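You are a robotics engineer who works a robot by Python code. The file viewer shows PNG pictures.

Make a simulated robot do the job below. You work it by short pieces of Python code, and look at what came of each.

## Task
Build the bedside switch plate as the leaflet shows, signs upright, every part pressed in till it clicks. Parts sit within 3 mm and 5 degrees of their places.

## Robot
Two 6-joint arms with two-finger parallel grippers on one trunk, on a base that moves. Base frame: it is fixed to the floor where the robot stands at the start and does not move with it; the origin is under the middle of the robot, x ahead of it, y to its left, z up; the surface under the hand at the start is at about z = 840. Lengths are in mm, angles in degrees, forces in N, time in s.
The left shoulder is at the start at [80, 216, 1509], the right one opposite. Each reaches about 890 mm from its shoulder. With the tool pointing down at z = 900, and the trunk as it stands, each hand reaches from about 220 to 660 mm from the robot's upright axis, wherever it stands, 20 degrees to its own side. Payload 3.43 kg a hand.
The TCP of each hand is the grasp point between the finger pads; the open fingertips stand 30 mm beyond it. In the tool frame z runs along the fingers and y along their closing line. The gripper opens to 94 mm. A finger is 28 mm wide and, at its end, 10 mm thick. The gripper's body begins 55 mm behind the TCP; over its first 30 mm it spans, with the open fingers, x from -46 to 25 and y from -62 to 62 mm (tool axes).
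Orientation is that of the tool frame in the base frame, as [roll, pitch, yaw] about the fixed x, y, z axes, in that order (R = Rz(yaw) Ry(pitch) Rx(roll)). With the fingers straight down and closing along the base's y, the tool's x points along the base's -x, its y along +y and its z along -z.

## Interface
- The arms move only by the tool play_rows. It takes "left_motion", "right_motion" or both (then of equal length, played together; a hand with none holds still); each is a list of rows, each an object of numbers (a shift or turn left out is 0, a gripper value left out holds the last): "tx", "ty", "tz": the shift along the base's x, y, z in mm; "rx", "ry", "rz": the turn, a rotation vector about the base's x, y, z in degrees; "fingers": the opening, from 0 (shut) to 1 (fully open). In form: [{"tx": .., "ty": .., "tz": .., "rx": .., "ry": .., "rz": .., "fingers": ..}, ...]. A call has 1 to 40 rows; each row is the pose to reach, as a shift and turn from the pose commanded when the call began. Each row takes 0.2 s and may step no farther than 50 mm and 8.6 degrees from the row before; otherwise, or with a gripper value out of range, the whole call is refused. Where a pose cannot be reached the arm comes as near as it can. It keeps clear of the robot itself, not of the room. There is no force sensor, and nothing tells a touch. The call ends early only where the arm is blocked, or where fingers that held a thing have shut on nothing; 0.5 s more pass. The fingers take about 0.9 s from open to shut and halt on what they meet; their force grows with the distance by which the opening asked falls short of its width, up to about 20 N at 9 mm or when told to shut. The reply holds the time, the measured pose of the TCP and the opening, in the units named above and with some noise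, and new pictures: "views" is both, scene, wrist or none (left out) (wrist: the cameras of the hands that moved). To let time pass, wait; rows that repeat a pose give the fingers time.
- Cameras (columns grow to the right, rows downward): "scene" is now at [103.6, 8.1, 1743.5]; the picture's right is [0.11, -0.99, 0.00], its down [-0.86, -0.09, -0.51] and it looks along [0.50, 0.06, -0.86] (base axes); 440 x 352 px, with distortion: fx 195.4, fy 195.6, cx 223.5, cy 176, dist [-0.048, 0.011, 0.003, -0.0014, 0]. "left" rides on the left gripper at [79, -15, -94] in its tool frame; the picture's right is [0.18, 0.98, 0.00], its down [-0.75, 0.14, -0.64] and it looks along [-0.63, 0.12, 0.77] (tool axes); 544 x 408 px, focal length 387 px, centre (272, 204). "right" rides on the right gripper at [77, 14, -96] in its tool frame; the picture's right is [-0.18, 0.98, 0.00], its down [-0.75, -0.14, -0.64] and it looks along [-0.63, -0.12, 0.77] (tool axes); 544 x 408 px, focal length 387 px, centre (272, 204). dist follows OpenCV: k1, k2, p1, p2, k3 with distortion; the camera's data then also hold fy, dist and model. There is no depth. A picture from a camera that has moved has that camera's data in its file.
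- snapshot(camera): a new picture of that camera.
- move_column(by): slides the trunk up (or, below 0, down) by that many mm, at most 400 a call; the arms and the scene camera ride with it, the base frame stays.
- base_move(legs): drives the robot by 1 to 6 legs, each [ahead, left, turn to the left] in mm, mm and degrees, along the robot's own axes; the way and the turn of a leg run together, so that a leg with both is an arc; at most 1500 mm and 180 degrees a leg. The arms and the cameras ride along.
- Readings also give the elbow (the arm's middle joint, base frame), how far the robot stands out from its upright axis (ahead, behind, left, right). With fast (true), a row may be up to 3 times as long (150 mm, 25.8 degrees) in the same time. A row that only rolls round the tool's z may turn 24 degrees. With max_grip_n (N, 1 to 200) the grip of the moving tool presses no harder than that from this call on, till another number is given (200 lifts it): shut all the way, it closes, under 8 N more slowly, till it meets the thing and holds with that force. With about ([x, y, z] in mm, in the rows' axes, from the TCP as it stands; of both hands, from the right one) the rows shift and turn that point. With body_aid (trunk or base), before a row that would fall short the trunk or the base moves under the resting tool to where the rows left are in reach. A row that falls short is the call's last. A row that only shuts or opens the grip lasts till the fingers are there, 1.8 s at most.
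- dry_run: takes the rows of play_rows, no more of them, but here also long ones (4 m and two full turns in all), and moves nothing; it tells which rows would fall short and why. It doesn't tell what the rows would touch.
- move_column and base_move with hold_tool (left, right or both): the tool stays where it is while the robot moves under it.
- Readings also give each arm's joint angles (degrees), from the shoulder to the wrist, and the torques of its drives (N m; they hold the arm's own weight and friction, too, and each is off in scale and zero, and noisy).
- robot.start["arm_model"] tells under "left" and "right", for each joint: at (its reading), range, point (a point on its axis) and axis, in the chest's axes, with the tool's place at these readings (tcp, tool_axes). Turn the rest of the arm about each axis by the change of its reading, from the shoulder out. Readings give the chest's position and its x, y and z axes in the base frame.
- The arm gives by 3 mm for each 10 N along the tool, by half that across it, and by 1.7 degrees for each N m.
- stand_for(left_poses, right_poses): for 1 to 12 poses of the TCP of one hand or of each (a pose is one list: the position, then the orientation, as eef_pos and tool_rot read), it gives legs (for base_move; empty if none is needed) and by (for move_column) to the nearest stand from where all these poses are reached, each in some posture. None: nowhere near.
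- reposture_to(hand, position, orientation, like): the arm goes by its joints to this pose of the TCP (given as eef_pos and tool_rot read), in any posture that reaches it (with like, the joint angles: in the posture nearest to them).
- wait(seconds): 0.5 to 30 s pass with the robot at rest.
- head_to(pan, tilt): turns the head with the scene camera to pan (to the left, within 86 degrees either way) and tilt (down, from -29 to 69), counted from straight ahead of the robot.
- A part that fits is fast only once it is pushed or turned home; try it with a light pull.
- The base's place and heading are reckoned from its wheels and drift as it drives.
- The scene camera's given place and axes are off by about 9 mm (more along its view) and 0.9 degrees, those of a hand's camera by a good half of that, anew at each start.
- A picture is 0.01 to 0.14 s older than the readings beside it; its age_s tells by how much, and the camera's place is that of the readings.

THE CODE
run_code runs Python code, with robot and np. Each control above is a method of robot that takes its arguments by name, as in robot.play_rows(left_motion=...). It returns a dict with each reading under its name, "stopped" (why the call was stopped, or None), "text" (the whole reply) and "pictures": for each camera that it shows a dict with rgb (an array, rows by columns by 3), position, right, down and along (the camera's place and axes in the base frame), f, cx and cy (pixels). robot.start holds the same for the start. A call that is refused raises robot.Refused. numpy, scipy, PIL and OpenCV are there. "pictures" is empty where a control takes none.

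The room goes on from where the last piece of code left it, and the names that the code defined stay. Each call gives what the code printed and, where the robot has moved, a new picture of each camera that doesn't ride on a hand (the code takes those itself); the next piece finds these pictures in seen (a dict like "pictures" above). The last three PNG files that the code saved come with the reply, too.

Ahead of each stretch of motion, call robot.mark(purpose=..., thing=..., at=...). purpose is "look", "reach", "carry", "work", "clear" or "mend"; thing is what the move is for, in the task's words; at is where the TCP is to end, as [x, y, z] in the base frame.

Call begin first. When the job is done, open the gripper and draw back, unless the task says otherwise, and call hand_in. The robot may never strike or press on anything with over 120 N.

Request:
begin()

```text
The code runs in /workdir/runs/start0.
time: 0.0
left_eef_pos: [602.3, 211.9, 1105.0]
left_tool_rot: [180.0, 0.0, 180.0]
left_finger_gap: 93.9
left_joint angles: [-0.3, 30.5, 0.0, 83.4, 0.0, -113.9, 0.3]
left_joint torques: [-1.78, 18.23, -0.59, 5.2, 0.04, 0.09, -0.06]
left_elbow: [296.9, 212.9, 1214.7]
right_eef_pos: [416.2, -198.2, 999.5]
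right_tool_rot: [180.0, 0.0, 180.0]
right_finger_gap: 94.1
right_joint angles: [-2.9, -2.4, 0.0, 109.8, 0.0, -107.5, 2.9]
right_joint torques: [-0.24, 7.27, 0.03, 6.46, 0.1, 0.0, 0.03]
right_elbow: [100.4, -215.5, 1142.0]
trunk travel left (down, up): [-840.0, 0.0]
robot x, y, heading: [-0.0, 0.2, 0.2]
stands out: [648.0, 332.0, 305.0, 304.0]
chest position: [0.3, 0.2, 1509.1]
chest axes: [[1.0, 0.0, -0.0002], [0.0, 1.0, 0.0], [0.0002, 0.0, 1.0]]
head pan, tilt: [6.3, 59.6]
at 0 s; pictures: scene
```

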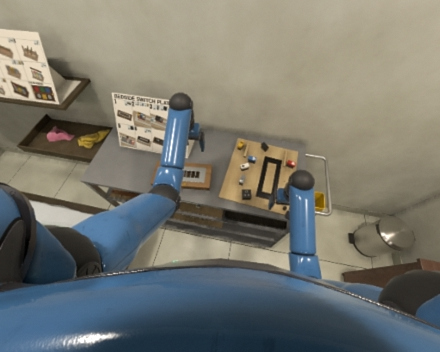

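```python
from PIL import Image
import cv2, json
print(robot.start.keys())
print(robot.start['text'])
print(robot.start['arm_model'])
def save(p,name,s=1,crop=None):
    im=Image.fromarray(np.asarray(p['rgb']).astype(np.uint8))
    if crop: im=im.crop(crop)
    if s!=1: im=im.resize((int(im.width*s),int(im.height*s)),Image.LANCZOS)
    im.save(name)
P={}
for c in ['scene','left','right']:
    r=robot.snapshot(camera=c)
    P[c]=r['pictures'][c]
    print({k:v for k,v in P[c].items() if k!='rgb'})
save(P['scene'],'s.png',5,(90,80,340,250))
save(P['left'],'l.png',2)
save(P['right'],'r.png',2)
```

```text
dict_keys(['stopped', 'text', 'time', 'left_eef_pos', 'left_tool_rot', 'left_finger_gap', 'left_joint angles', 'left_joint torques', 'left_elbow', 'right_eef_pos', 'right_tool_rot', 'right_finger_gap', 'right_joint angles', 'right_joint torques', 'right_elbow', 'trunk travel left (down, up)', 'robot x, y, heading', 'stands out', 'chest position', 'chest axes', 'head pan, tilt', 'pictures', 'arm_model'])
time: 0.0
left_eef_pos: [602.3, 211.9, 1105.0]
left_tool_rot: [180.0, 0.0, 180.0]
left_finger_gap: 93.9
left_joint angles: [-0.3, 30.5, 0.0, 83.4, 0.0, -113.9, 0.3]
left_joint torques: [-1.78, 18.23, -0.59, 5.2, 0.04, 0.09, -0.06]
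left_elbow: [296.9, 212.9, 1214.7]
right_eef_pos: [416.2, -198.2, 999.5]
right_tool_rot: [180.0, 0.0, 180.0]
right_finger_gap: 94.1
right_joint angles: [-2.9, -2.4, 0.0, 109.8, 0.0, -107.5, 2.9]
right_joint torques: [-0.24, 7.27, 0.03, 6.46, 0.1, 0.0, 0.03]
right_elbow: [100.4, -215.5, 1142.0]
trunk travel left (down, up): [-840.0, 0.0]
robot x, y, heading: [-0.0, 0.2, 0.2]
stands out: [648.0, 332.0, 305.0, 304.0]
chest position: [0.3, 0.2, 1509.1]
chest axes: [[1.0, 0.0, -0.0002], [0.0, 1.0, 0.0], [0.0002, 0.0, 1.0]]
head pan, tilt: [6.3, 59.6]
{'left': {'at': [-0.29, 30.54, 0.0, 83.4, -0.01, -113.94, 0.27], 'range': [[-107.0, 107.0], [-66.0, 124.0], [0.0, 0.0], [2.0, 147.0], [-164.0, 164.0], [-115.0, 115.0], [-172.0, 172.0]], 'point': [[79.6, 215.6, 102.1], [79.7, 215.6, 0.2], [134.9, 215.3, -93.4], [295.7, 214.5, -293.1], [403.6, 214.0, -285.7], [601.0, 213.0, -198.0], [601.0, 213.0, -268.0]], 'axis': [[-0.0002, 0.0, 1.0], [-0.0051, -1.0, 0.0], [0.0, 0.0, 0.0], [-0.0051, -1.0, 0.0], [-0.9139, 0.0046, -0.4059], [-0.005, -1.0, -0.0001], [-0.0003, -0.0001, 1.0]], 'slides': [False, False, False, False, False, False, False], 'tcp': [601.0, 213.0, -403.0], 'tool_axes': [[-1.0, 0.0002, -0.0003], [0.0002, 1.0, 0.0001], [0.0003, 0.0001, -1.0]]}, 'right': {'at': [-2.9, -2.38, 0.0, 109.85, -0.01, -107.46, 2.87], 'range': [[-107.0, 107.0], [-66.0, 124.0], [0.0, 0.0], [2.0, 147.0], [-164.0, 164.0], [-115.0, 115.0], [-172.0, 172.0]], 'point': [[79.6, -215.6, 102.1], [79.7, -215.6, 0.2], [75.2, -215.9, -108.4], [101.6, -214.5, -363.4], [209.5, -209.0, -368.2], [415.2, -198.6, -303.4], [415.3, -198.6, -373.4]], 'axis': [[0.0002, 0.0, -1.0], [0.0507, -0.9987, 0.0], [0.0, 0.0, 0.0], [0.0507, -0.9987, 0.0], [0.9526, 0.0483, 0.3003], [0.0506, -0.9987, 0.0002], [0.0003, -0.0002, -1.0]], 'slides':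 [False, False, False, False, False, False, False], 'tcp': [415.3, -198.7, -508.4], 'tool_axes': [[-1.0, -0.0005, -0.0003], [-0.0005, 1.0, -0.0002], [0.0003, -0.0002, -1.0]]}}
{'position': array([ 103.6,    8.1, 1743.5]), 'right': array([ 0.1101, -0.9939,  0.    ]), 'down': array([-0.8572, -0.0949, -0.5062]), 'along': array([ 0.5031,  0.0557, -0.8624]), 'f': 195.4, 'cx': 223.5, 'cy': 176.0, 'fy': 195.6, 'dist': array([-0.048 ,  0.011 ,  0.003 , -0.0014,  0.    ]), 'model': 'radial', 'age_s': 0.047}
{'position': array([ 521.7,  198. , 1199.1]), 'right': array([-0.1846,  0.9829,  0.0016]), 'down': array([0.7536, 0.1405, 0.6422]), 'along': array([ 0.6309,  0.1197, -0.7665]), 'f': 387.1, 'cx': 272.0, 'cy': 204.0, 'age_s': 0.034}
{'position': array([ 339.5, -184.3, 1096.8]), 'right': array([ 0.1834,  0.983 , -0.0017]), 'down': array([ 0.7541, -0.1395,  0.6417]), 'along': array([ 0.6306, -0.1191, -0.7668]), 'f': 387.1, 'cx': 272.0, 'cy': 204.0, 'age_s': 0.039}
at 0 s; pictures: s.png, l.png, r.png
```

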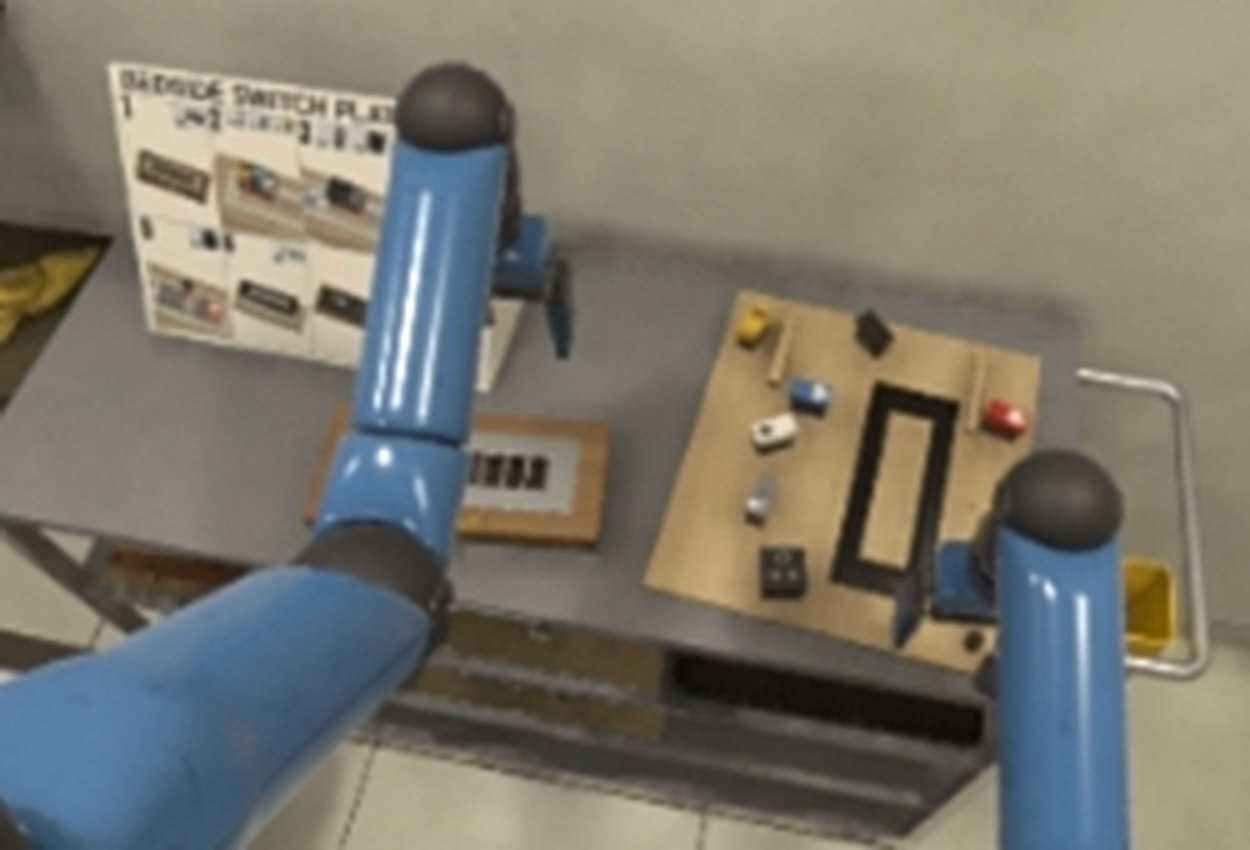

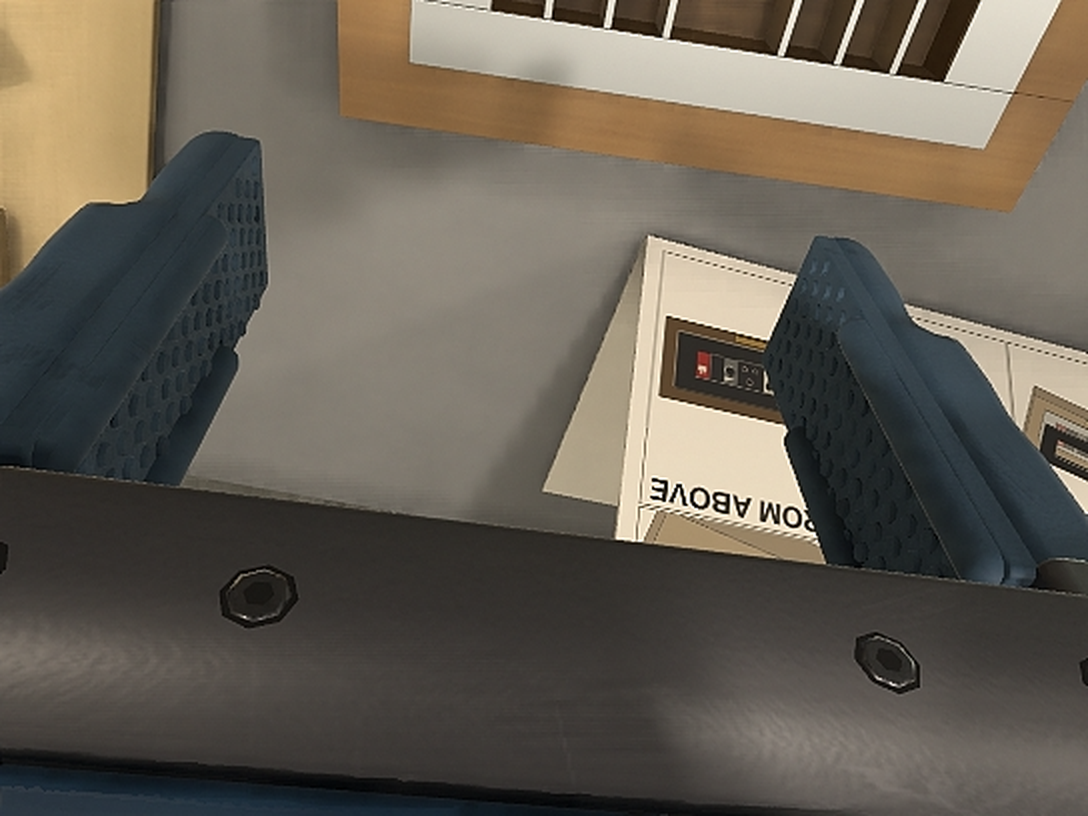

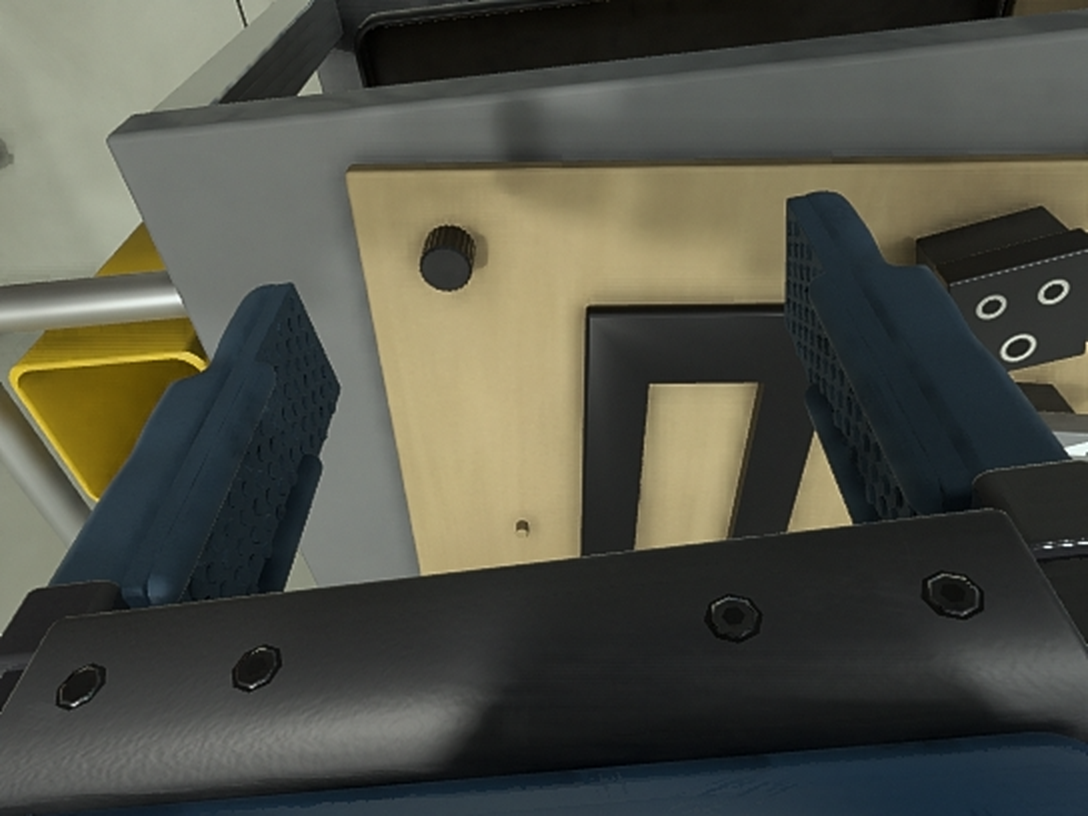

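```python
from scipy.spatial.transform import Rotation as Rot
np.set_printoptions(precision=2,suppress=True,linewidth=150)
def ray(p,u,v):
    if 'dist' in p:
        K=np.array([[p['f'],0,p['cx']],[0,p['fy'],p['cy']],[0,0,1]])
        x,y=cv2.undistortPoints(np.array([[[u,v]]],float),K,np.array(p['dist'])).ravel()
    else:
        x=(u-p['cx'])/p['f'];y=(v-p['cy'])/p['f']
    d=np.array(p['along'])+x*np.array(p['right'])+y*np.array(p['down'])
    return np.array(p['position']),d/np.linalg.norm(d)
def onz(p,u,v,z):
    o,d=ray(p,u,v);return o+d*(z-o[2])/d[2]
def proj(p,X):
    X=np.atleast_2d(X)-p['position']
    c=np.stack([X@p['right'],X@p['down'],X@p['along']],1)
    if 'dist' in p:
        K=np.array([[p['f'],0,p['cx']],[0,p['fy'],p['cy']],[0,0,1]])
        return cv2.projectPoints(c,np.zeros(3),np.zeros(3),K,np.array(p['dist']))[0].reshape(-1,2)
    return c[:,:2]/c[:,2:]*p['f']+[p['cx'],p['cy']]
def tri(obs):
    A=np.zeros((3,3));b=np.zeros(3)
    for p,u,v in obs:
        o,d=ray(p,u,v);M=np.eye(3)-np.outer(d,d);A+=M;b+=M@o
    X=np.linalg.solve(A,b)
    return X,[np.round(proj(p,X)[0]-[u,v],1) for p,u,v in obs]
S=P['scene']
def sc(x,y,z=840): return onz(S,90+x/5-0.5,80+y/5-0.5,z)
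for n,(x,y) in dict(leafBL=(150,332),leafBR=(488,390),jigTR=(612,425),jigBR=(600,548),jigBL=(305,525),boardTL=(740,292),boardTR=(1040,357),boardBL=(645,583),yellow=(752,328),blue=(810,395),white=(773,432),grey=(760,500),sock=(782,572),black=(873,335),red=(1005,418),knob=(973,640),fTL=(878,382),fTR=(960,402),fBL=(832,580)).items(): print(n,sc(x,y))
L=P['left']
for n,(x,y) in dict(leafBR=(648,235),back=(543,490),jTR=(341,115),jTL=(1008,211)).items(): print(n,onz(L,x/2,y/2,840))
save(P['scene'],'s.png',8,(0,10,110,130))
```

```text
leafBL [770.92 707.82 840.  ]
leafBR [729.24 285.68 840.  ]
jigTR [697.17 138.65 840.  ]
jigBR [544.96 129.61 840.  ]
jigBL [537.51 442.02 840.  ]
boardTL [906.84  11.35 840.  ]
boardTR [ 848.43 -345.96  840.  ]
boardBL [510.93  78.62 840.  ]
yellow [852.4   -6.86 840.  ]
blue [762.58 -78.8  840.  ]
white [707.67 -39.79 840.  ]
grey [619.84 -30.9  840.  ]
sock [538.37 -58.56 840.  ]
black [ 858.22 -150.    840.  ]
red [ 756.11 -298.72  840.  ]
knob [ 485.35 -250.08  840.  ]
fTL [ 789.75 -155.85  840.  ]
fTR [ 772.36 -248.85  840.  ]
fBL [ 535.01 -109.57  840.  ]
leafBR [694.47 284.97 840.  ]
back [887.21 266.54 840.  ]
jTR [661.82 130.02 840.  ]
jTL [648.69 458.17 840.  ]
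at 0 s; pictures: s.png
```

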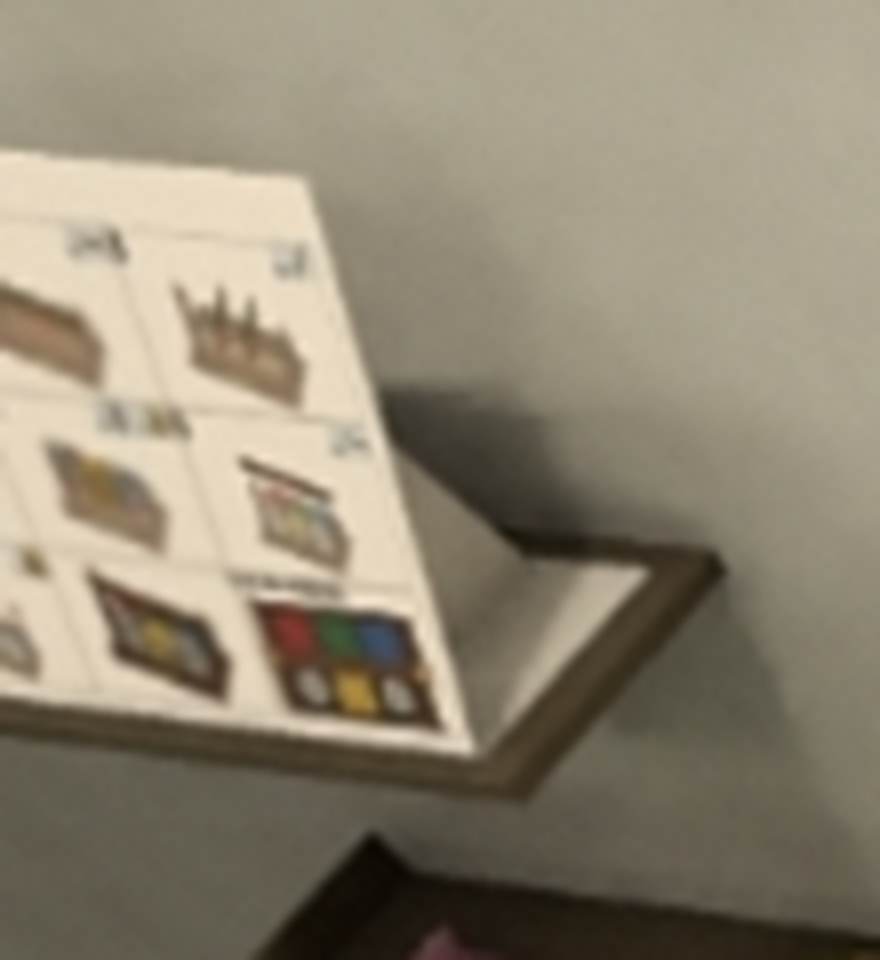

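```python
for i in range(4):
    r=robot.snapshot(camera='left'); p=r['pictures']['left']
    print(r.keys() if i==0 else '', r.get('left_eef_pos'), r.get('left_tool_rot'), p['position'], p['along'].tolist())
print(r['text'])
AM=robot.start['arm_model']
def fk(h,q):
    m=AM[h];R=np.eye(3);t=np.zeros(3);pts=[]
    for i in range(7):
        a=np.array(m['axis'][i]);pt=np.array(m['point'][i])
        pts.append(R@pt+t)
        if np.linalg.norm(a)<.5: continue
        Ri=Rot.from_rotvec(a/np.linalg.norm(a)*np.radians(q[i]-m['at'][i])).as_matrix()
        t=t+R@(pt-Ri@pt);R=R@Ri
    return R@np.array(m['tcp'])+t, R@np.array(m['tool_axes']).T, pts
from scipy.optimize import least_squares
def ik(h,pos,R,chest=(0,0,1509),q0=None,head=0):
    m=AM[h];idx=[0,1,3,4,5,6]
    Rz=Rot.from_euler('z',-head,degrees=True).as_matrix()
    pos=Rz@(np.array(pos)-chest);R=Rz@R
    q0=np.array(m['at'] if q0 is None else q0,float)
    lo=np.array([m['range'][i][0] for i in idx]);hi=np.array([m['range'][i][1] for i in idx])
    def f(x):
        q=np.zeros(7);q[idx]=x;p_,R_,_=fk(h,q)
        return np.r_[p_-pos,Rot.from_matrix(R_@R.T).as_rotvec()*300]
    s=least_squares(f,np.clip(q0[idx],lo+.01,hi-.01),bounds=(lo,hi))
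    q=np.zeros(7);q[idx]=s.x
    return q,np.linalg.norm(s.fun)
RD=np.diag([-1.,1,-1])
def ori(yaw=0,pitch=0,roll=0):
    # pitch>0: fingers lean ahead (away from the hand camera side)
    return Rot.from_euler('z',yaw,degrees=True).as_matrix()@Rot.from_euler('y',-pitch,degrees=True).as_matrix()@Rot.from_euler('x',roll,degrees=True).as_matrix()@RD
print(ik('left',[600,560,1080],ori(0,42)))
print(ik('left',[600,400,1080],ori(-10,42)))
print(tri([(S,90+488/5-.5,80+390/5-.5),(L,324,117.5)]))
o,d=ray(S,90+110/5-.5,80+65/5-.5)
for z in (1080,1100,1120,1140): print(o+d*(z-o[2])/d[2])
```

```text
dict_keys(['stopped', 'text', 'taken', 'pictures']) None None [ 521.7  198.  1199.1] [0.6309, 0.1197, -0.7665]
 None None [ 521.7  198.  1199.1] [0.6309, 0.1197, -0.7665]
 None None [ 521.7  198.  1199.1] [0.6309, 0.1197, -0.7665]
 None None [ 521.7  198.  1199.1] [0.6309, 0.1197, -0.7665]
taken
(array([ 41.95,  26.88,   0.  ,  75.09,  28.3 , -70.58, -43.91]), np.float64(2.4361698922308573e-13))
(array([ 28.38,  14.23,   0.  ,  94.21,  25.5 , -74.79, -37.63]), np.float64(6.616196094505311e-12))
(array([621.69, 243.11, 993.73]), [array([-1. ,  0.1]), array([-8.2,  0.5])])
[ 947.91  712.81 1080.  ]
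[ 922.46  691.56 1100.  ]
[ 897.01  670.32 1120.  ]
[ 871.56  649.08 1140.  ]
at 0 s; pictures: none, as the robot has not moved
```

```python
from scipy.spatial.transform import Slerp
def rpy2R(a): return Rot.from_euler('xyz',a,degrees=True).as_matrix()
CMD={h:[np.array(robot.start[h+'_eef_pos'],float),rpy2R(robot.start[h+'_tool_rot']),1.0] for h in('left','right')}
LAST=dict(robot.start)
CAMT={'left':np.array([79,-15,-94.]),'right':np.array([77,14,-96.])}
def plan(h,wps,v=42,w=7.5,blend=25,ease=True,start=None):
    # wps: list of (pos,R or None,fingers or None)
    p0,R0,f0=start or CMD[h]
    ps=[p0];Rs=[R0];fs=[f0]
    for wp in wps:
        wp=list(wp)+[None]*(3-len(wp))
        ps.append(np.array(wp[0],float));Rs.append(Rs[-1] if wp[1] is None else wp[1]);fs.append(fs[-1] if wp[2] is None else wp[2])
    T=[0]
    for i in range(1,len(ps)):
        d=np.linalg.norm(ps[i]-ps[i-1])/v;a=np.degrees(Rot.from_matrix(Rs[i]@Rs[i-1].T).magnitude())/w
        T.append(T[-1]+max(d,a,1e-3))
    T=np.array(T);ps=np.array(ps);sl=Slerp(T,Rot.from_matrix(np.array(Rs)))
    lin=lambda t:np.array([np.interp(t,T,ps[:,k]) for k in range(3)])
    def pos(t):
        for i in range(1,len(ps)-1):
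            l1=np.linalg.norm(ps[i]-ps[i-1]);l2=np.linalg.norm(ps[i+1]-ps[i])
            if min(l1,l2)<1e-6: continue
            a=(T[i]-T[i-1])*min(blend/l1,.5);b=(T[i+1]-T[i])*min(blend/l2,.5)
            if T[i]-a<t<T[i]+b:
                s=(t-T[i]+a)/a/2 if t<T[i] else .5+(t-T[i])/b/2
                return (1-s)**2*lin(T[i]-a)+2*s*(1-s)*ps[i]+s*s*lin(T[i]+b)
        return lin(t)
    n=1
    while True:
        sp=np.array([min(1,(k+1)*.4,(n-k)*.35) if ease else 1 for k in range(n)])
        if sp.sum()>=T[-1]-1e-9: break
        n+=1
    ts=np.minimum(np.cumsum(sp)/sp.sum()*T[-1],T[-1])
    return [(pos(t),sl(t).as_matrix(),float(np.interp(t,T,fs))) for t in ts]
def torows(h,path,fing=None):
    p0,R0,f0=CMD[h];rows=[]
    for p,R,f in path:
        rv=Rot.from_matrix(R@R0.T).as_rotvec(degrees=True);d=p-p0
        row=dict(tx=float(d[0]),ty=float(d[1]),tz=float(d[2]),rx=float(rv[0]),ry=float(rv[1]),rz=float(rv[2]))
        if abs(f-f0)>1e-6 or any('fingers' in r for r in rows): row['fingers']=float(np.clip(f,0,1))
        rows.append(row)
    return rows
def status(r,hs):
    for h in hs:
        print(h,'t',r['time'],'pos',r[h+'_eef_pos'],'err',np.array(r[h+'_eef_pos'])-CMD[h][0],'rot',r[h+'_tool_rot'],'roterr',Rot.from_matrix(rpy2R(r[h+'_tool_rot'])@CMD[h][1].T).as_rotvec(degrees=True),'gap',r[h+'_finger_gap'],'stopped',r['stopped'])
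        print('   q',r[h+'_joint angles'],'tau',r[h+'_joint torques'],'chest',r['chest position'])
def play(left=None,right=None,dry=False,quiet=False,**kw):
    global LAST
    paths={k:list(v) for k,v in dict(left=left,right=right).items() if v}
    n=max(len(v) for v in paths.values())
    for v in paths.values(): v+= [v[-1]]*(n-len(v))
    args={h+'_motion':torows(h,v) for h,v in paths.items()}
    if dry:
        r=robot.dry_run(**args);print(n,'rows',r['text']);return r
    r=robot.play_rows(**args,**kw);LAST=r
    for h,v in paths.items(): CMD[h]=[v[-1][0].copy(),v[-1][1].copy(),v[-1][2]]
    if r['stopped']: print('STOPPED',r['text'])
    if not quiet: status(r,paths)
    return r
def snap(c,n=4):
    ps=[robot.snapshot(camera=c)['pictures'][c] for _ in range(n)]
    p=dict(ps[-1]);p['rgb']=np.mean([np.asarray(q['rgb'],float) for q in ps],0).round().astype(np.uint8)
    if c!='scene':
        p['tcp']=np.array(LAST[c+'_eef_pos']);p['R']=rpy2R(LAST[c+'_tool_rot']);p['cmd']=[CMD[c][0].copy(),CMD[c][1].copy()];p['gap']=LAST[c+'_finger_gap']
    return p
def save180(p,name,s=2,crop=None):
    im=Image.fromarray(p['rgb'])
    if crop: im=im.crop(crop)
    im.rotate(180).resize((int(im.width*s),int(im.height*s)),Image.LANCZOS).save(name)
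RA=ori(-18,42)
pa=plan('left',[(np.array([480,430,1085])-RA@CAMT['left'],RA)])
print(pa[-1][0])
r=play(left=pa,dry=True)
```

```text
[ 600.29  406.69 1068.01]
8 rows every row is in reach
at 0 s; pictures: scene
```

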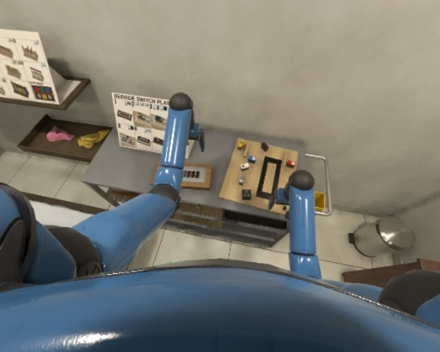

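```python
CAMR={h:rpy2R(robot.start[h+'_tool_rot']).T@np.array([P[h]['right'],P[h]['down'],P[h]['along']]).T for h in('left','right')}
CAMP={h:rpy2R(robot.start[h+'_tool_rot']).T@(P[h]['position']-np.array(robot.start[h+'_eef_pos'])) for h in('left','right')}
print(CAMP)
def vcam(h,pos,R):
    M=R@CAMR[h]
    return dict(position=np.array(pos)+R@CAMP[h],right=M[:,0],down=M[:,1],along=M[:,2],f=387.1,cx=272.,cy=204.)
BR=np.array([700,285,840.]);BL=np.array([745,700,840.]);UP=np.array([96,-10,281.])
pts=np.array([BR,BR+UP,(BR+BL)/2,(BR+BL)/2+UP,BL,BL+UP])
for cp,R in [([480,430,1085],ori(-18,42)),([450,440,1085],ori(-16,42)),([450,580,1085],ori(-6,42))]:
    tp=np.array(cp)-R@CAMT['left']
    print(tp,proj(vcam('left',tp,R),pts).round().tolist())
```

```text
{'left': array([ 80.6, -13.9, -94.1]), 'right': array([ 76.7,  13.9, -97.3])}
[ 600.29  406.69 1068.01] [[167.0, -97.0], [152.0, 291.0], [467.0, -83.0], [400.0, 325.0], [810.0, -67.0], [677.0, 362.0]]
[ 571.03  420.9  1068.01] [[159.0, -67.0], [142.0, 287.0], [427.0, -45.0], [368.0, 316.0], [714.0, -21.0], [608.0, 347.0]]
[ 572.51  582.21 1068.01] [[-106.0, -129.0], [-101.0, 260.0], [186.0, -64.0], [147.0, 287.0], [433.0, -9.0], [362.0, 311.0]]
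at 0 s; pictures: none, as the robot has not moved
```

```python
for cp,R in [([340,470,1110],ori(-8,38)),([340,470,1110],ori(-8,42)),([340,470,1110],ori(-8,44))]:
    tp=np.array(cp)-R@CAMT['left']
    print(tp,proj(vcam('left',tp,R),pts).round().tolist(),ik('left',tp,R))
```

```text
[ 461.04  468.14 1084.56] [[124.0, 13.0], [99.0, 281.0], [315.0, 47.0], [277.0, 301.0], [490.0, 77.0], [441.0, 320.0]] (array([ 46.48,   4.78,   0.  , 109.13,  30.06, -89.59, -48.08]), np.float64(2.573225714369384e-13))
[ 462.51  467.93 1093.01] [[125.0, -21.0], [105.0, 252.0], [322.0, 15.0], [280.0, 273.0], [502.0, 48.0], [442.0, 293.0]] (array([ 47.69,   3.93,   0.  , 110.03,  33.57, -87.55, -49.08]), np.float64(8.346952875251231e-13))
[ 463.02  467.86 1097.26] [[125.0, -40.0], [107.0, 238.0], [326.0, -2.0], [281.0, 260.0], [509.0, 33.0], [443.0, 280.0]] (array([ 48.3 ,   3.5 ,   0.  , 110.43,  35.37, -86.54, -49.63]), np.float64(4.052531280468293e-13))
at 0 s; pictures: none, as the robot has not moved
```

```python
RA=ori(-7,40);tp=np.array([350,470,1110])-RA@CAMT['left']
robot.mark(purpose='look',thing='leaflet',at=tp.tolist())
r=play(left=plan('left',[(tp,RA)]))
L1=snap('left',8);S1=snap('scene',8)
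save180(L1,'l.png',3,(60,0,544,330))
save(S1,'s.png',6,(140,110,340,230))
```

```text
left t 2.3 pos [470.8, 471.4, 1090.0] err [-1.07  1.25  1.23] rot [179.9, 40.1, 173.0] roterr [ 0.06 -0.11  0.06] gap 93.9 stopped None
   q [46.1, 5.5, 0.0, 108.5, 30.9, -87.6, -47.0] tau [-2.03, 10.6, -0.94, 5.27, 0.53, 0.74, -0.08] chest [0.2, 0.2, 1509.1]
at 2 s; pictures: scene, l.png, s.png
```

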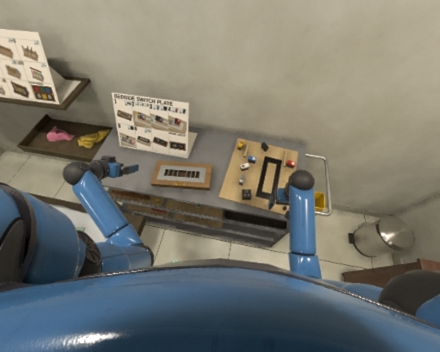

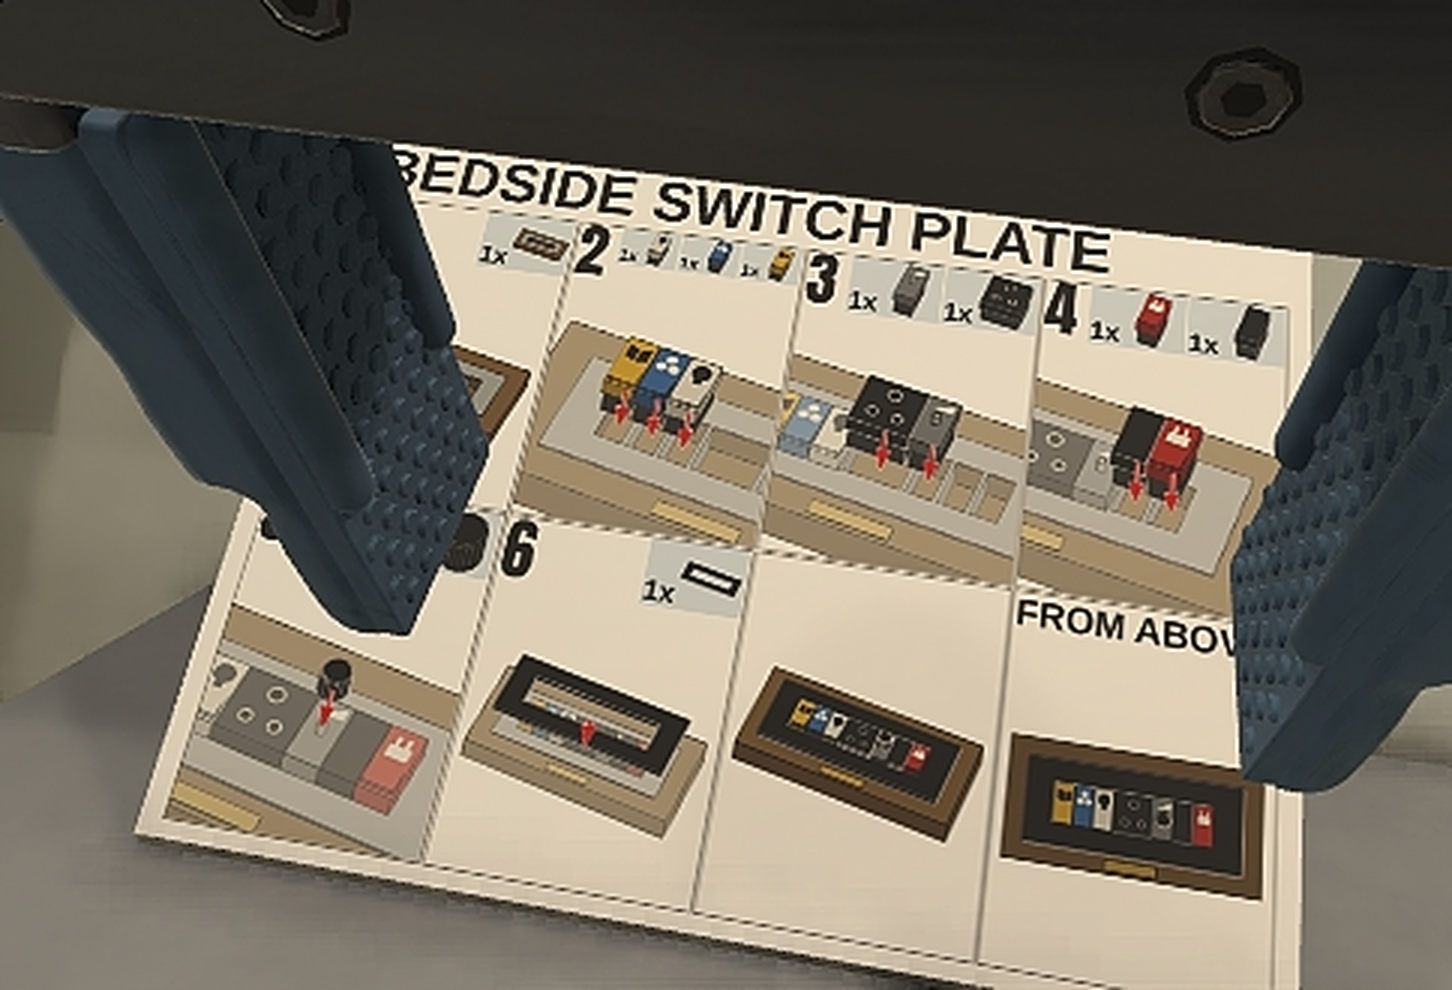

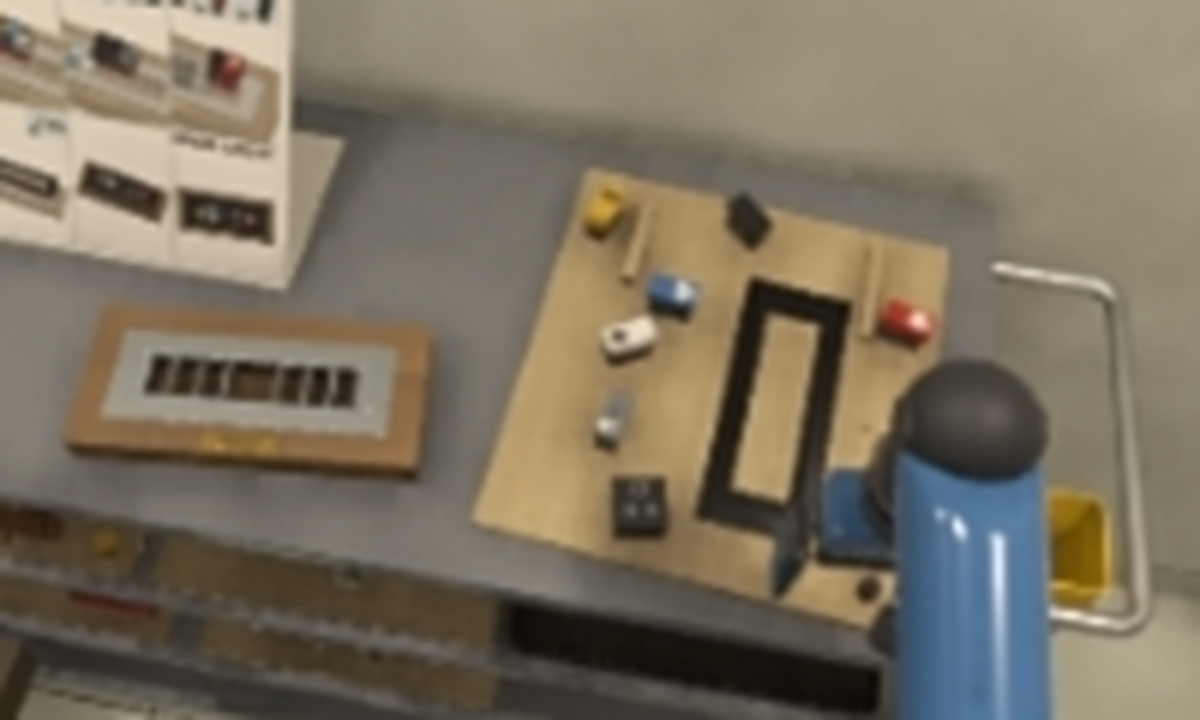

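```python
L1=snap('left',16)
im=Image.fromarray(L1['rgb']).crop((60,0,544,330)).rotate(180)
im.crop((165,70,340,195)).resize((175*8,125*8),Image.BICUBIC).save('a.png')
im.crop((325,85,445,310)).resize((120*6,225*6),Image.BICUBIC).save('b.png')
im.crop((45,170,245,300)).resize((200*7,130*7),Image.BICUBIC).save('c.png')
```

```text
at 2 s; pictures: a.png, b.png, c.png
```

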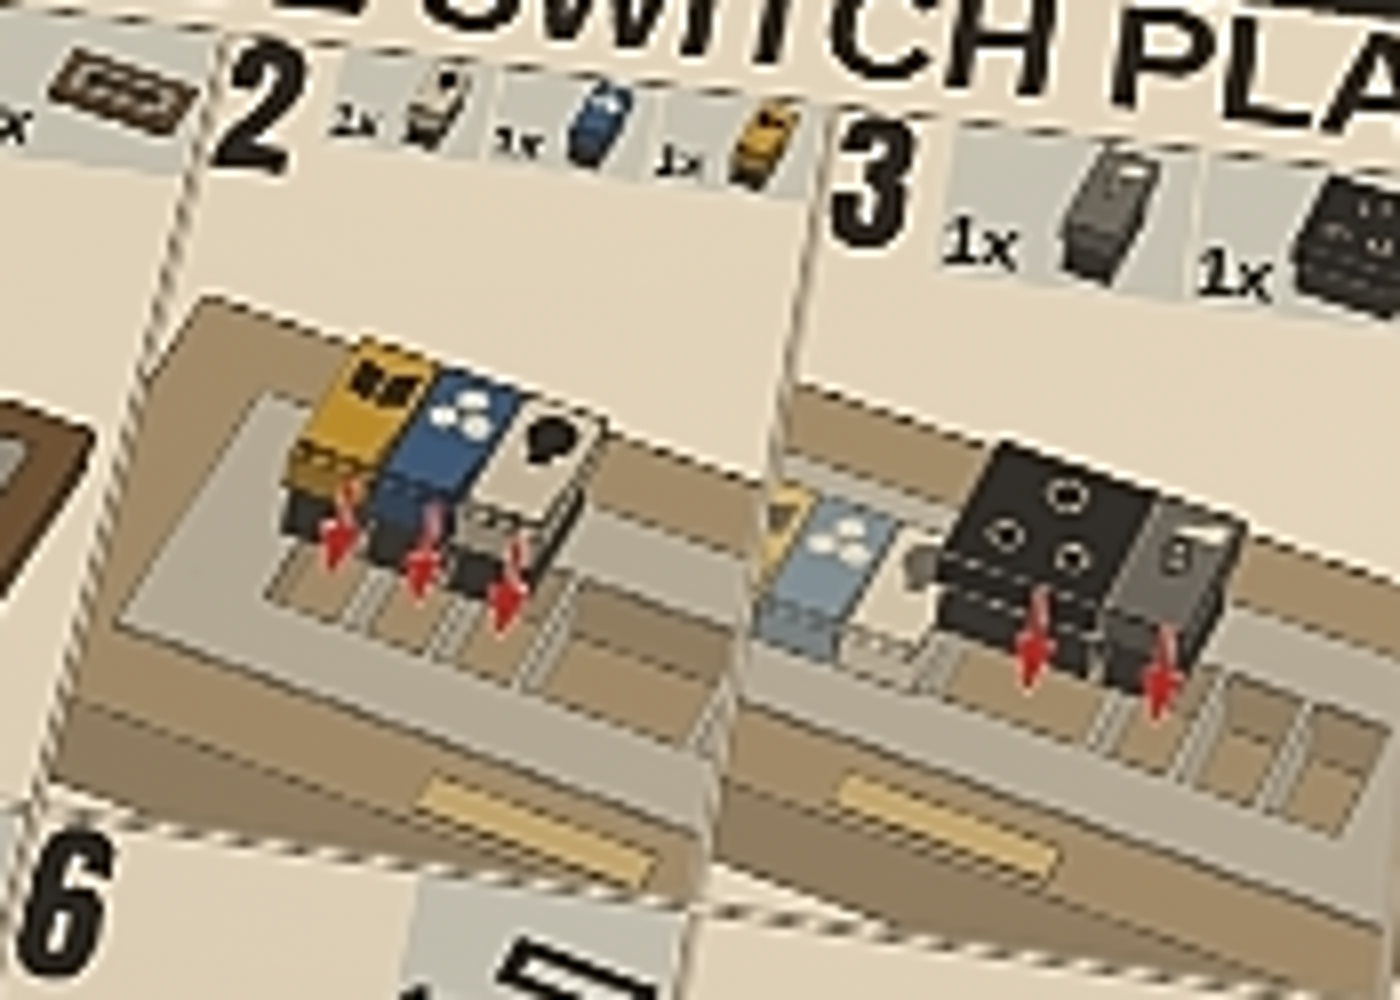

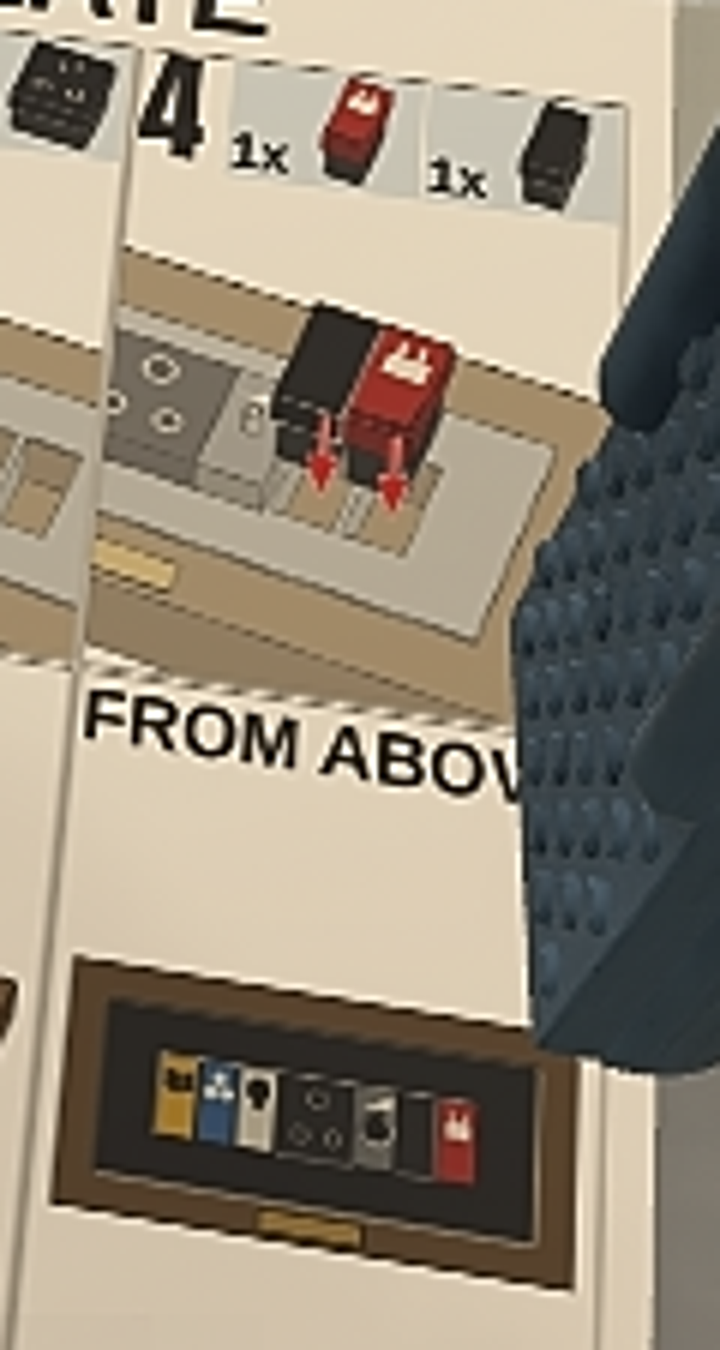

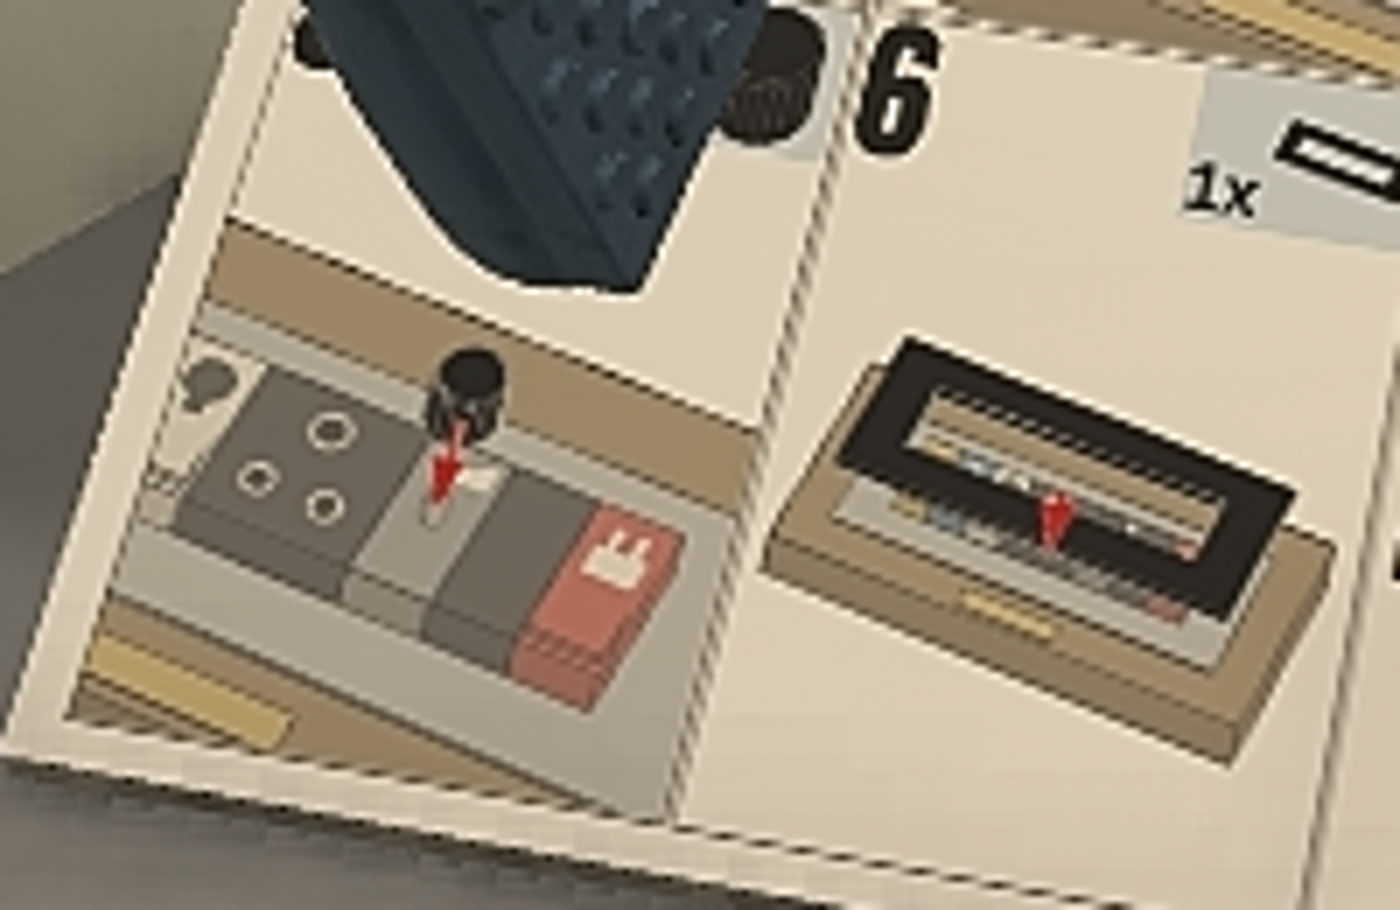

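```python
R0=snap('right',8)
for n,(x,y) in dict(corner=(107,137),edge=(1088,38),bcorner=(346,171),bedge=(1088,158),knobtop=(446,268),frame=(588,310)).items(): print(n,onz(R0,x/2,y/2,840),onz(R0,x/2,y/2,850))
for n,(x,y) in dict(tl=(82,180),tmid=(200,207)).items(): print(n,onz(S1,x,y,840))
for u in (100,150,220,280,340):
    col=S1['rgb'][250:300,u].astype(int)
    v=250+np.argmax((col[:,2]-col[:,0])>8)
    print(u,v,onz(S1,u,v,0),onz(S1,u,v,300),onz(S1,u,v,840))
save(S1,'s.png',4,(40,130,400,320))
print(LAST['stands out'])
print(robot.stand_for(right_poses=[[830,0,895,180,0,180],[830,-150,895,180,0,180],[470,-250,880,180,0,180],[740,-300,895,180,0,180],[590,370,900,180,0,-90]])['text'])
print(robot.stand_for(left_poses=[[830,0,895,180,0,180],[830,-150,895,180,0,180],[470,-250,880,180,0,180],[740,-300,895,180,0,180],[590,370,900,180,0,-90]])['text'])
```

```text
corner [ 407.79 -346.18  840.  ] [ 405.13 -339.87  850.  ]
edge [434.92 -31.96 840.  ] [431.21 -37.9  850.  ]
bcorner [ 433.66 -271.62  840.  ] [ 429.99 -268.21  850.  ]
bedge [475.37 -22.12 840.  ] [470.08 -28.44 850.  ]
knobtop [ 476.53 -247.73  840.  ] [ 471.2  -245.26  850.  ]
frame [ 504.65 -198.08  840.  ] [ 498.22 -197.54  850.  ]
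tl [523.51 824.63 840.  ]
tmid [442.89 161.68 840.  ]
100 250 [ 273.64 1095.4     0.  ] [244.35 908.33 300.  ] [191.63 571.58 840.  ]
150 255 [286.92 651.63   0.  ] [255.34 540.9  300.  ] [198.51 341.6  840.  ]
220 267 [262.32  53.97   0.  ] [234.98  46.07 300.  ] [185.76  31.87 840.  ]
280 274 [ 261.28 -434.49    0.  ] [ 234.12 -358.34  300.  ] [ 185.22 -221.27  840.  ]
340 283 [ 241.87 -915.52    0.  ] [ 218.05 -756.61  300.  ] [ 175.16 -470.56  840.  ]
[508.0, 332.0, 543.0, 304.0]
legs: None
by: None
legs: None
by: None
at 2 s; pictures: scene, s.png
```

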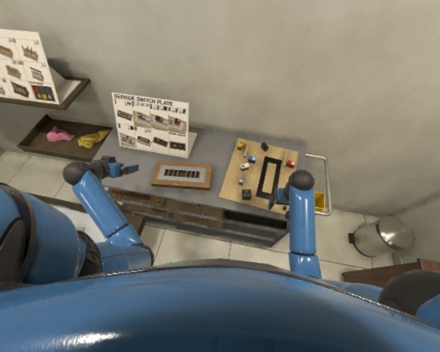

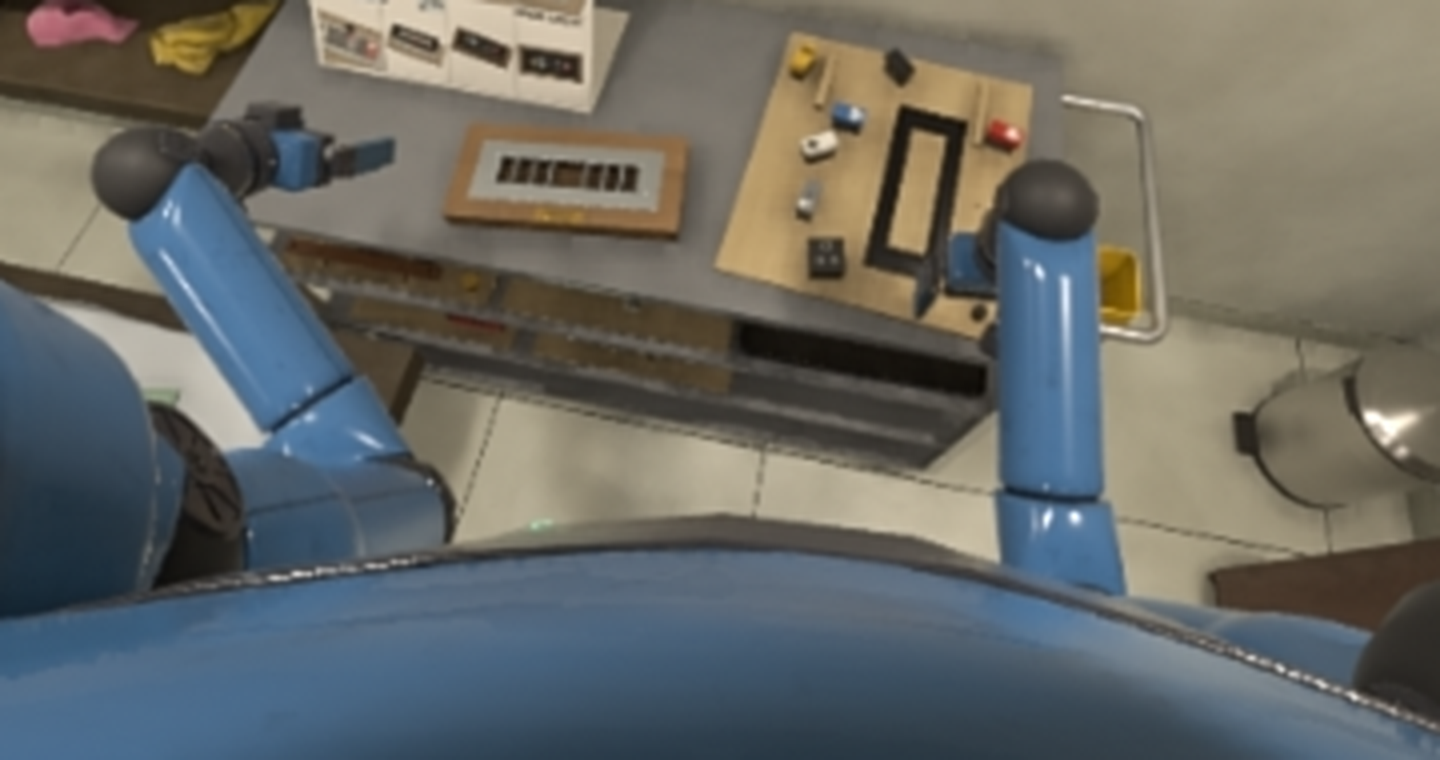

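```python
for x in (700,750,800,830,870,950,1050):
    print(x,robot.stand_for(right_poses=[[x,-150,895,180,0,180]])['text'].replace('\n',' '))
print(robot.stand_for(right_poses=[[815,0,895,180,0,180],[820,-150,895,180,0,180],[720,-300,895,180,0,180],[575,370,900,180,0,-90]])['text'])
print(robot.stand_for(right_poses=[[815,0,895,180,0,180],[575,370,900,180,0,-90]])['text'])
print(robot.stand_for(left_poses=[[815,0,895,180,0,180],[575,370,900,180,0,-90]])['text'])
# leaflet corner from the two left pictures
def inv180(x,y,s,crop): return crop[2]-x/s-.5, crop[3]-y/s-.5
u,v=inv180(135,832,3,(60,0,544,330)); print(u,v,onz(L1,u,v,840),tri([(L1,u,v),(S,90+150/5-.5,80+332/5-.5)]))
# FROM ABOVE picture: lower right corner, and letter
u,v=inv180(1261,899,3,(60,0,544,330)); print(tri([(L1,u,v),(L,667/2-.5,316/2-.5)]))
print(tri([(L1,u,v),(L,667/2-.5,316/2-.5),(S1,140+273/6-.5,110+245/6-.5)]))
```

```text
700 legs: [[75.0, 0.0, 0.0], [0.0, 0.0, 15.0]] by: -200.0
750 legs: [[75.0, 0.0, 0.0], [0.0, 0.0, 30.0]] by: -200.0
800 legs: [[75.0, -75.0, 0.0], [0.0, 0.0, 60.0]] by: -200.0
830 legs: [[75.0, -75.0, 0.0], [0.0, 0.0, 60.0]] by: -200.0
870 legs: [[75.0, 0.0, 0.0], [0.0, 0.0, 30.0]] by: -300.0
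950 legs: None by: None
1050 legs: None by: None
legs: [[75.0, 75.0, 0.0], [0.0, 0.0, 30.0]]
by: -200.0
legs: [[75.0, 75.0, 0.0], [0.0, 0.0, 60.0]]
by: -100.0
legs: [[75.0, 75.0, 0.0], [0.0, 0.0, -60.0]]
by: -100.0
498.5 52.166666666666686 [734.57 698.49 840.  ] (array([806.72, 743.25, 790.43]), [array([1.5, 1. ]), array([0.4, 0.1])])
(array([715.15, 295.46, 879.7 ]), [array([0.2, 0.2]), array([-0.1, -0.2])])
(array([727.76, 293.51, 879.48]), [array([2.6, 7.1]), array([-5.6,  9.9]), array([-0.5,  3.1])])
at 2 s; pictures: scene
```

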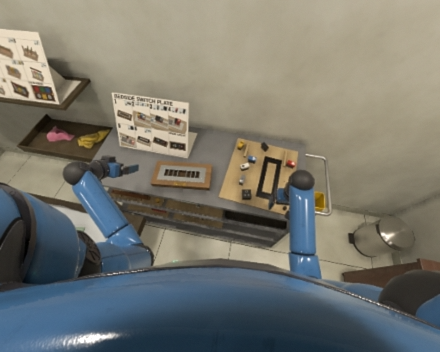

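```python
tg=dict(yellow=([815,0,897],75),blue=([730,-75,897],-5),white=([680,-35,897],-155),grey=([595,-28,897],-100),sock=([515,-55,897],95),sockup=([515,-55,950],95),black=([822,-145,897],125),red=([725,-285,897],-15),knob=([466,-243,885],0),knobup=([466,-243,940],0),frame=([630,-175,882],-10),s1=([578,372,900],92),s8=([585,212,900],92),s1up=([578,372,960],92))
for H in (1420,1400):
  for n,(p,y) in tg.items():
    q,e=ik('right',p,ori(y),chest=(75,75,H),head=30,q0=[0,20,0,70,0,-90,-(y-20)])
    print(H,n,q.round(),round(e,1))
```

```text
1420 yellow [ 23.  38.   0.  48.  -0. -87. -68.] 0.0
1420 blue [ 30.  20.   0.  78.  -0. -98.   5.] 0.0
1420 white [  25.   12.    0.   90.   -0. -102.  160.] 0.0
1420 grey [  23.   -1.    0.  106.   -0. -105.  107.] 0.0
1420 sock [  26.  -14.    0.  118.   -0. -104.  -91.] 0.0
1420 sockup [  26.  -12.    0.  127.   -0. -114.  -91.] 0.0
1420 black [  37.   40.    0.   45.   -0.  -85. -132.] 0.0
1420 red [ 54.  27.   0.  67.  -0. -94.  -9.] 0.0
1420 knob [  69.  -13.    0.  115.   -0. -102.  -39.] 0.0
1420 knobup [  69.  -11.    0.  124.   -0. -113.  -39.] 0.0
1420 frame [  45.    6.    0.   95.   -0. -101.   -5.] 0.0
1420 s1 [-24.  34.   0.  56.   0. -90. -38.] 0.0
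1420 s8 [ -10.   13.    0.   89.    0. -102.  -52.] 0.0
1420 s1up [ -24.   34.    0.   67.    0. -101.  -38.] 0.0
1400 yellow [ 23.  37.   0.  53.  -0. -91. -68.] 0.0
1400 blue [  30.   20.    0.   82.   -0. -102.    5.] 0.0
1400 white [  25.   12.    0.   93.   -0. -105.  160.] 0.0
1400 grey [  23.   -1.    0.  109.   -0. -108.  107.] 0.0
1400 sock [  26.  -14.    0.  122.   -0. -108.  -91.] 0.0
1400 sockup [  26.  -13.    0.  129.   -0. -115.  -91.] 11.2
1400 black [  37.   39.    0.   50.   -0.  -89. -132.] 0.0
1400 red [ 54.  27.   0.  71.  -0. -98.  -9.] 0.0
1400 knob [  69.  -12.    0.  118.   -0. -106.  -39.] 0.0
1400 knobup [  69.  -11.    0.  126.   -0. -115.  -39.] 5.0
1400 frame [  45.    6.    0.   98.   -0. -104.   -5.] 0.0
1400 s1 [-24.  34.   0.  61.   0. -94. -38.] 0.0
1400 s8 [ -10.   14.    0.   92.    0. -105.  -52.] 0.0
1400 s1up [ -24.   34.    0.   70.    0. -105.  -38.] 0.0
at 2 s; pictures: none, as the robot has not moved
```

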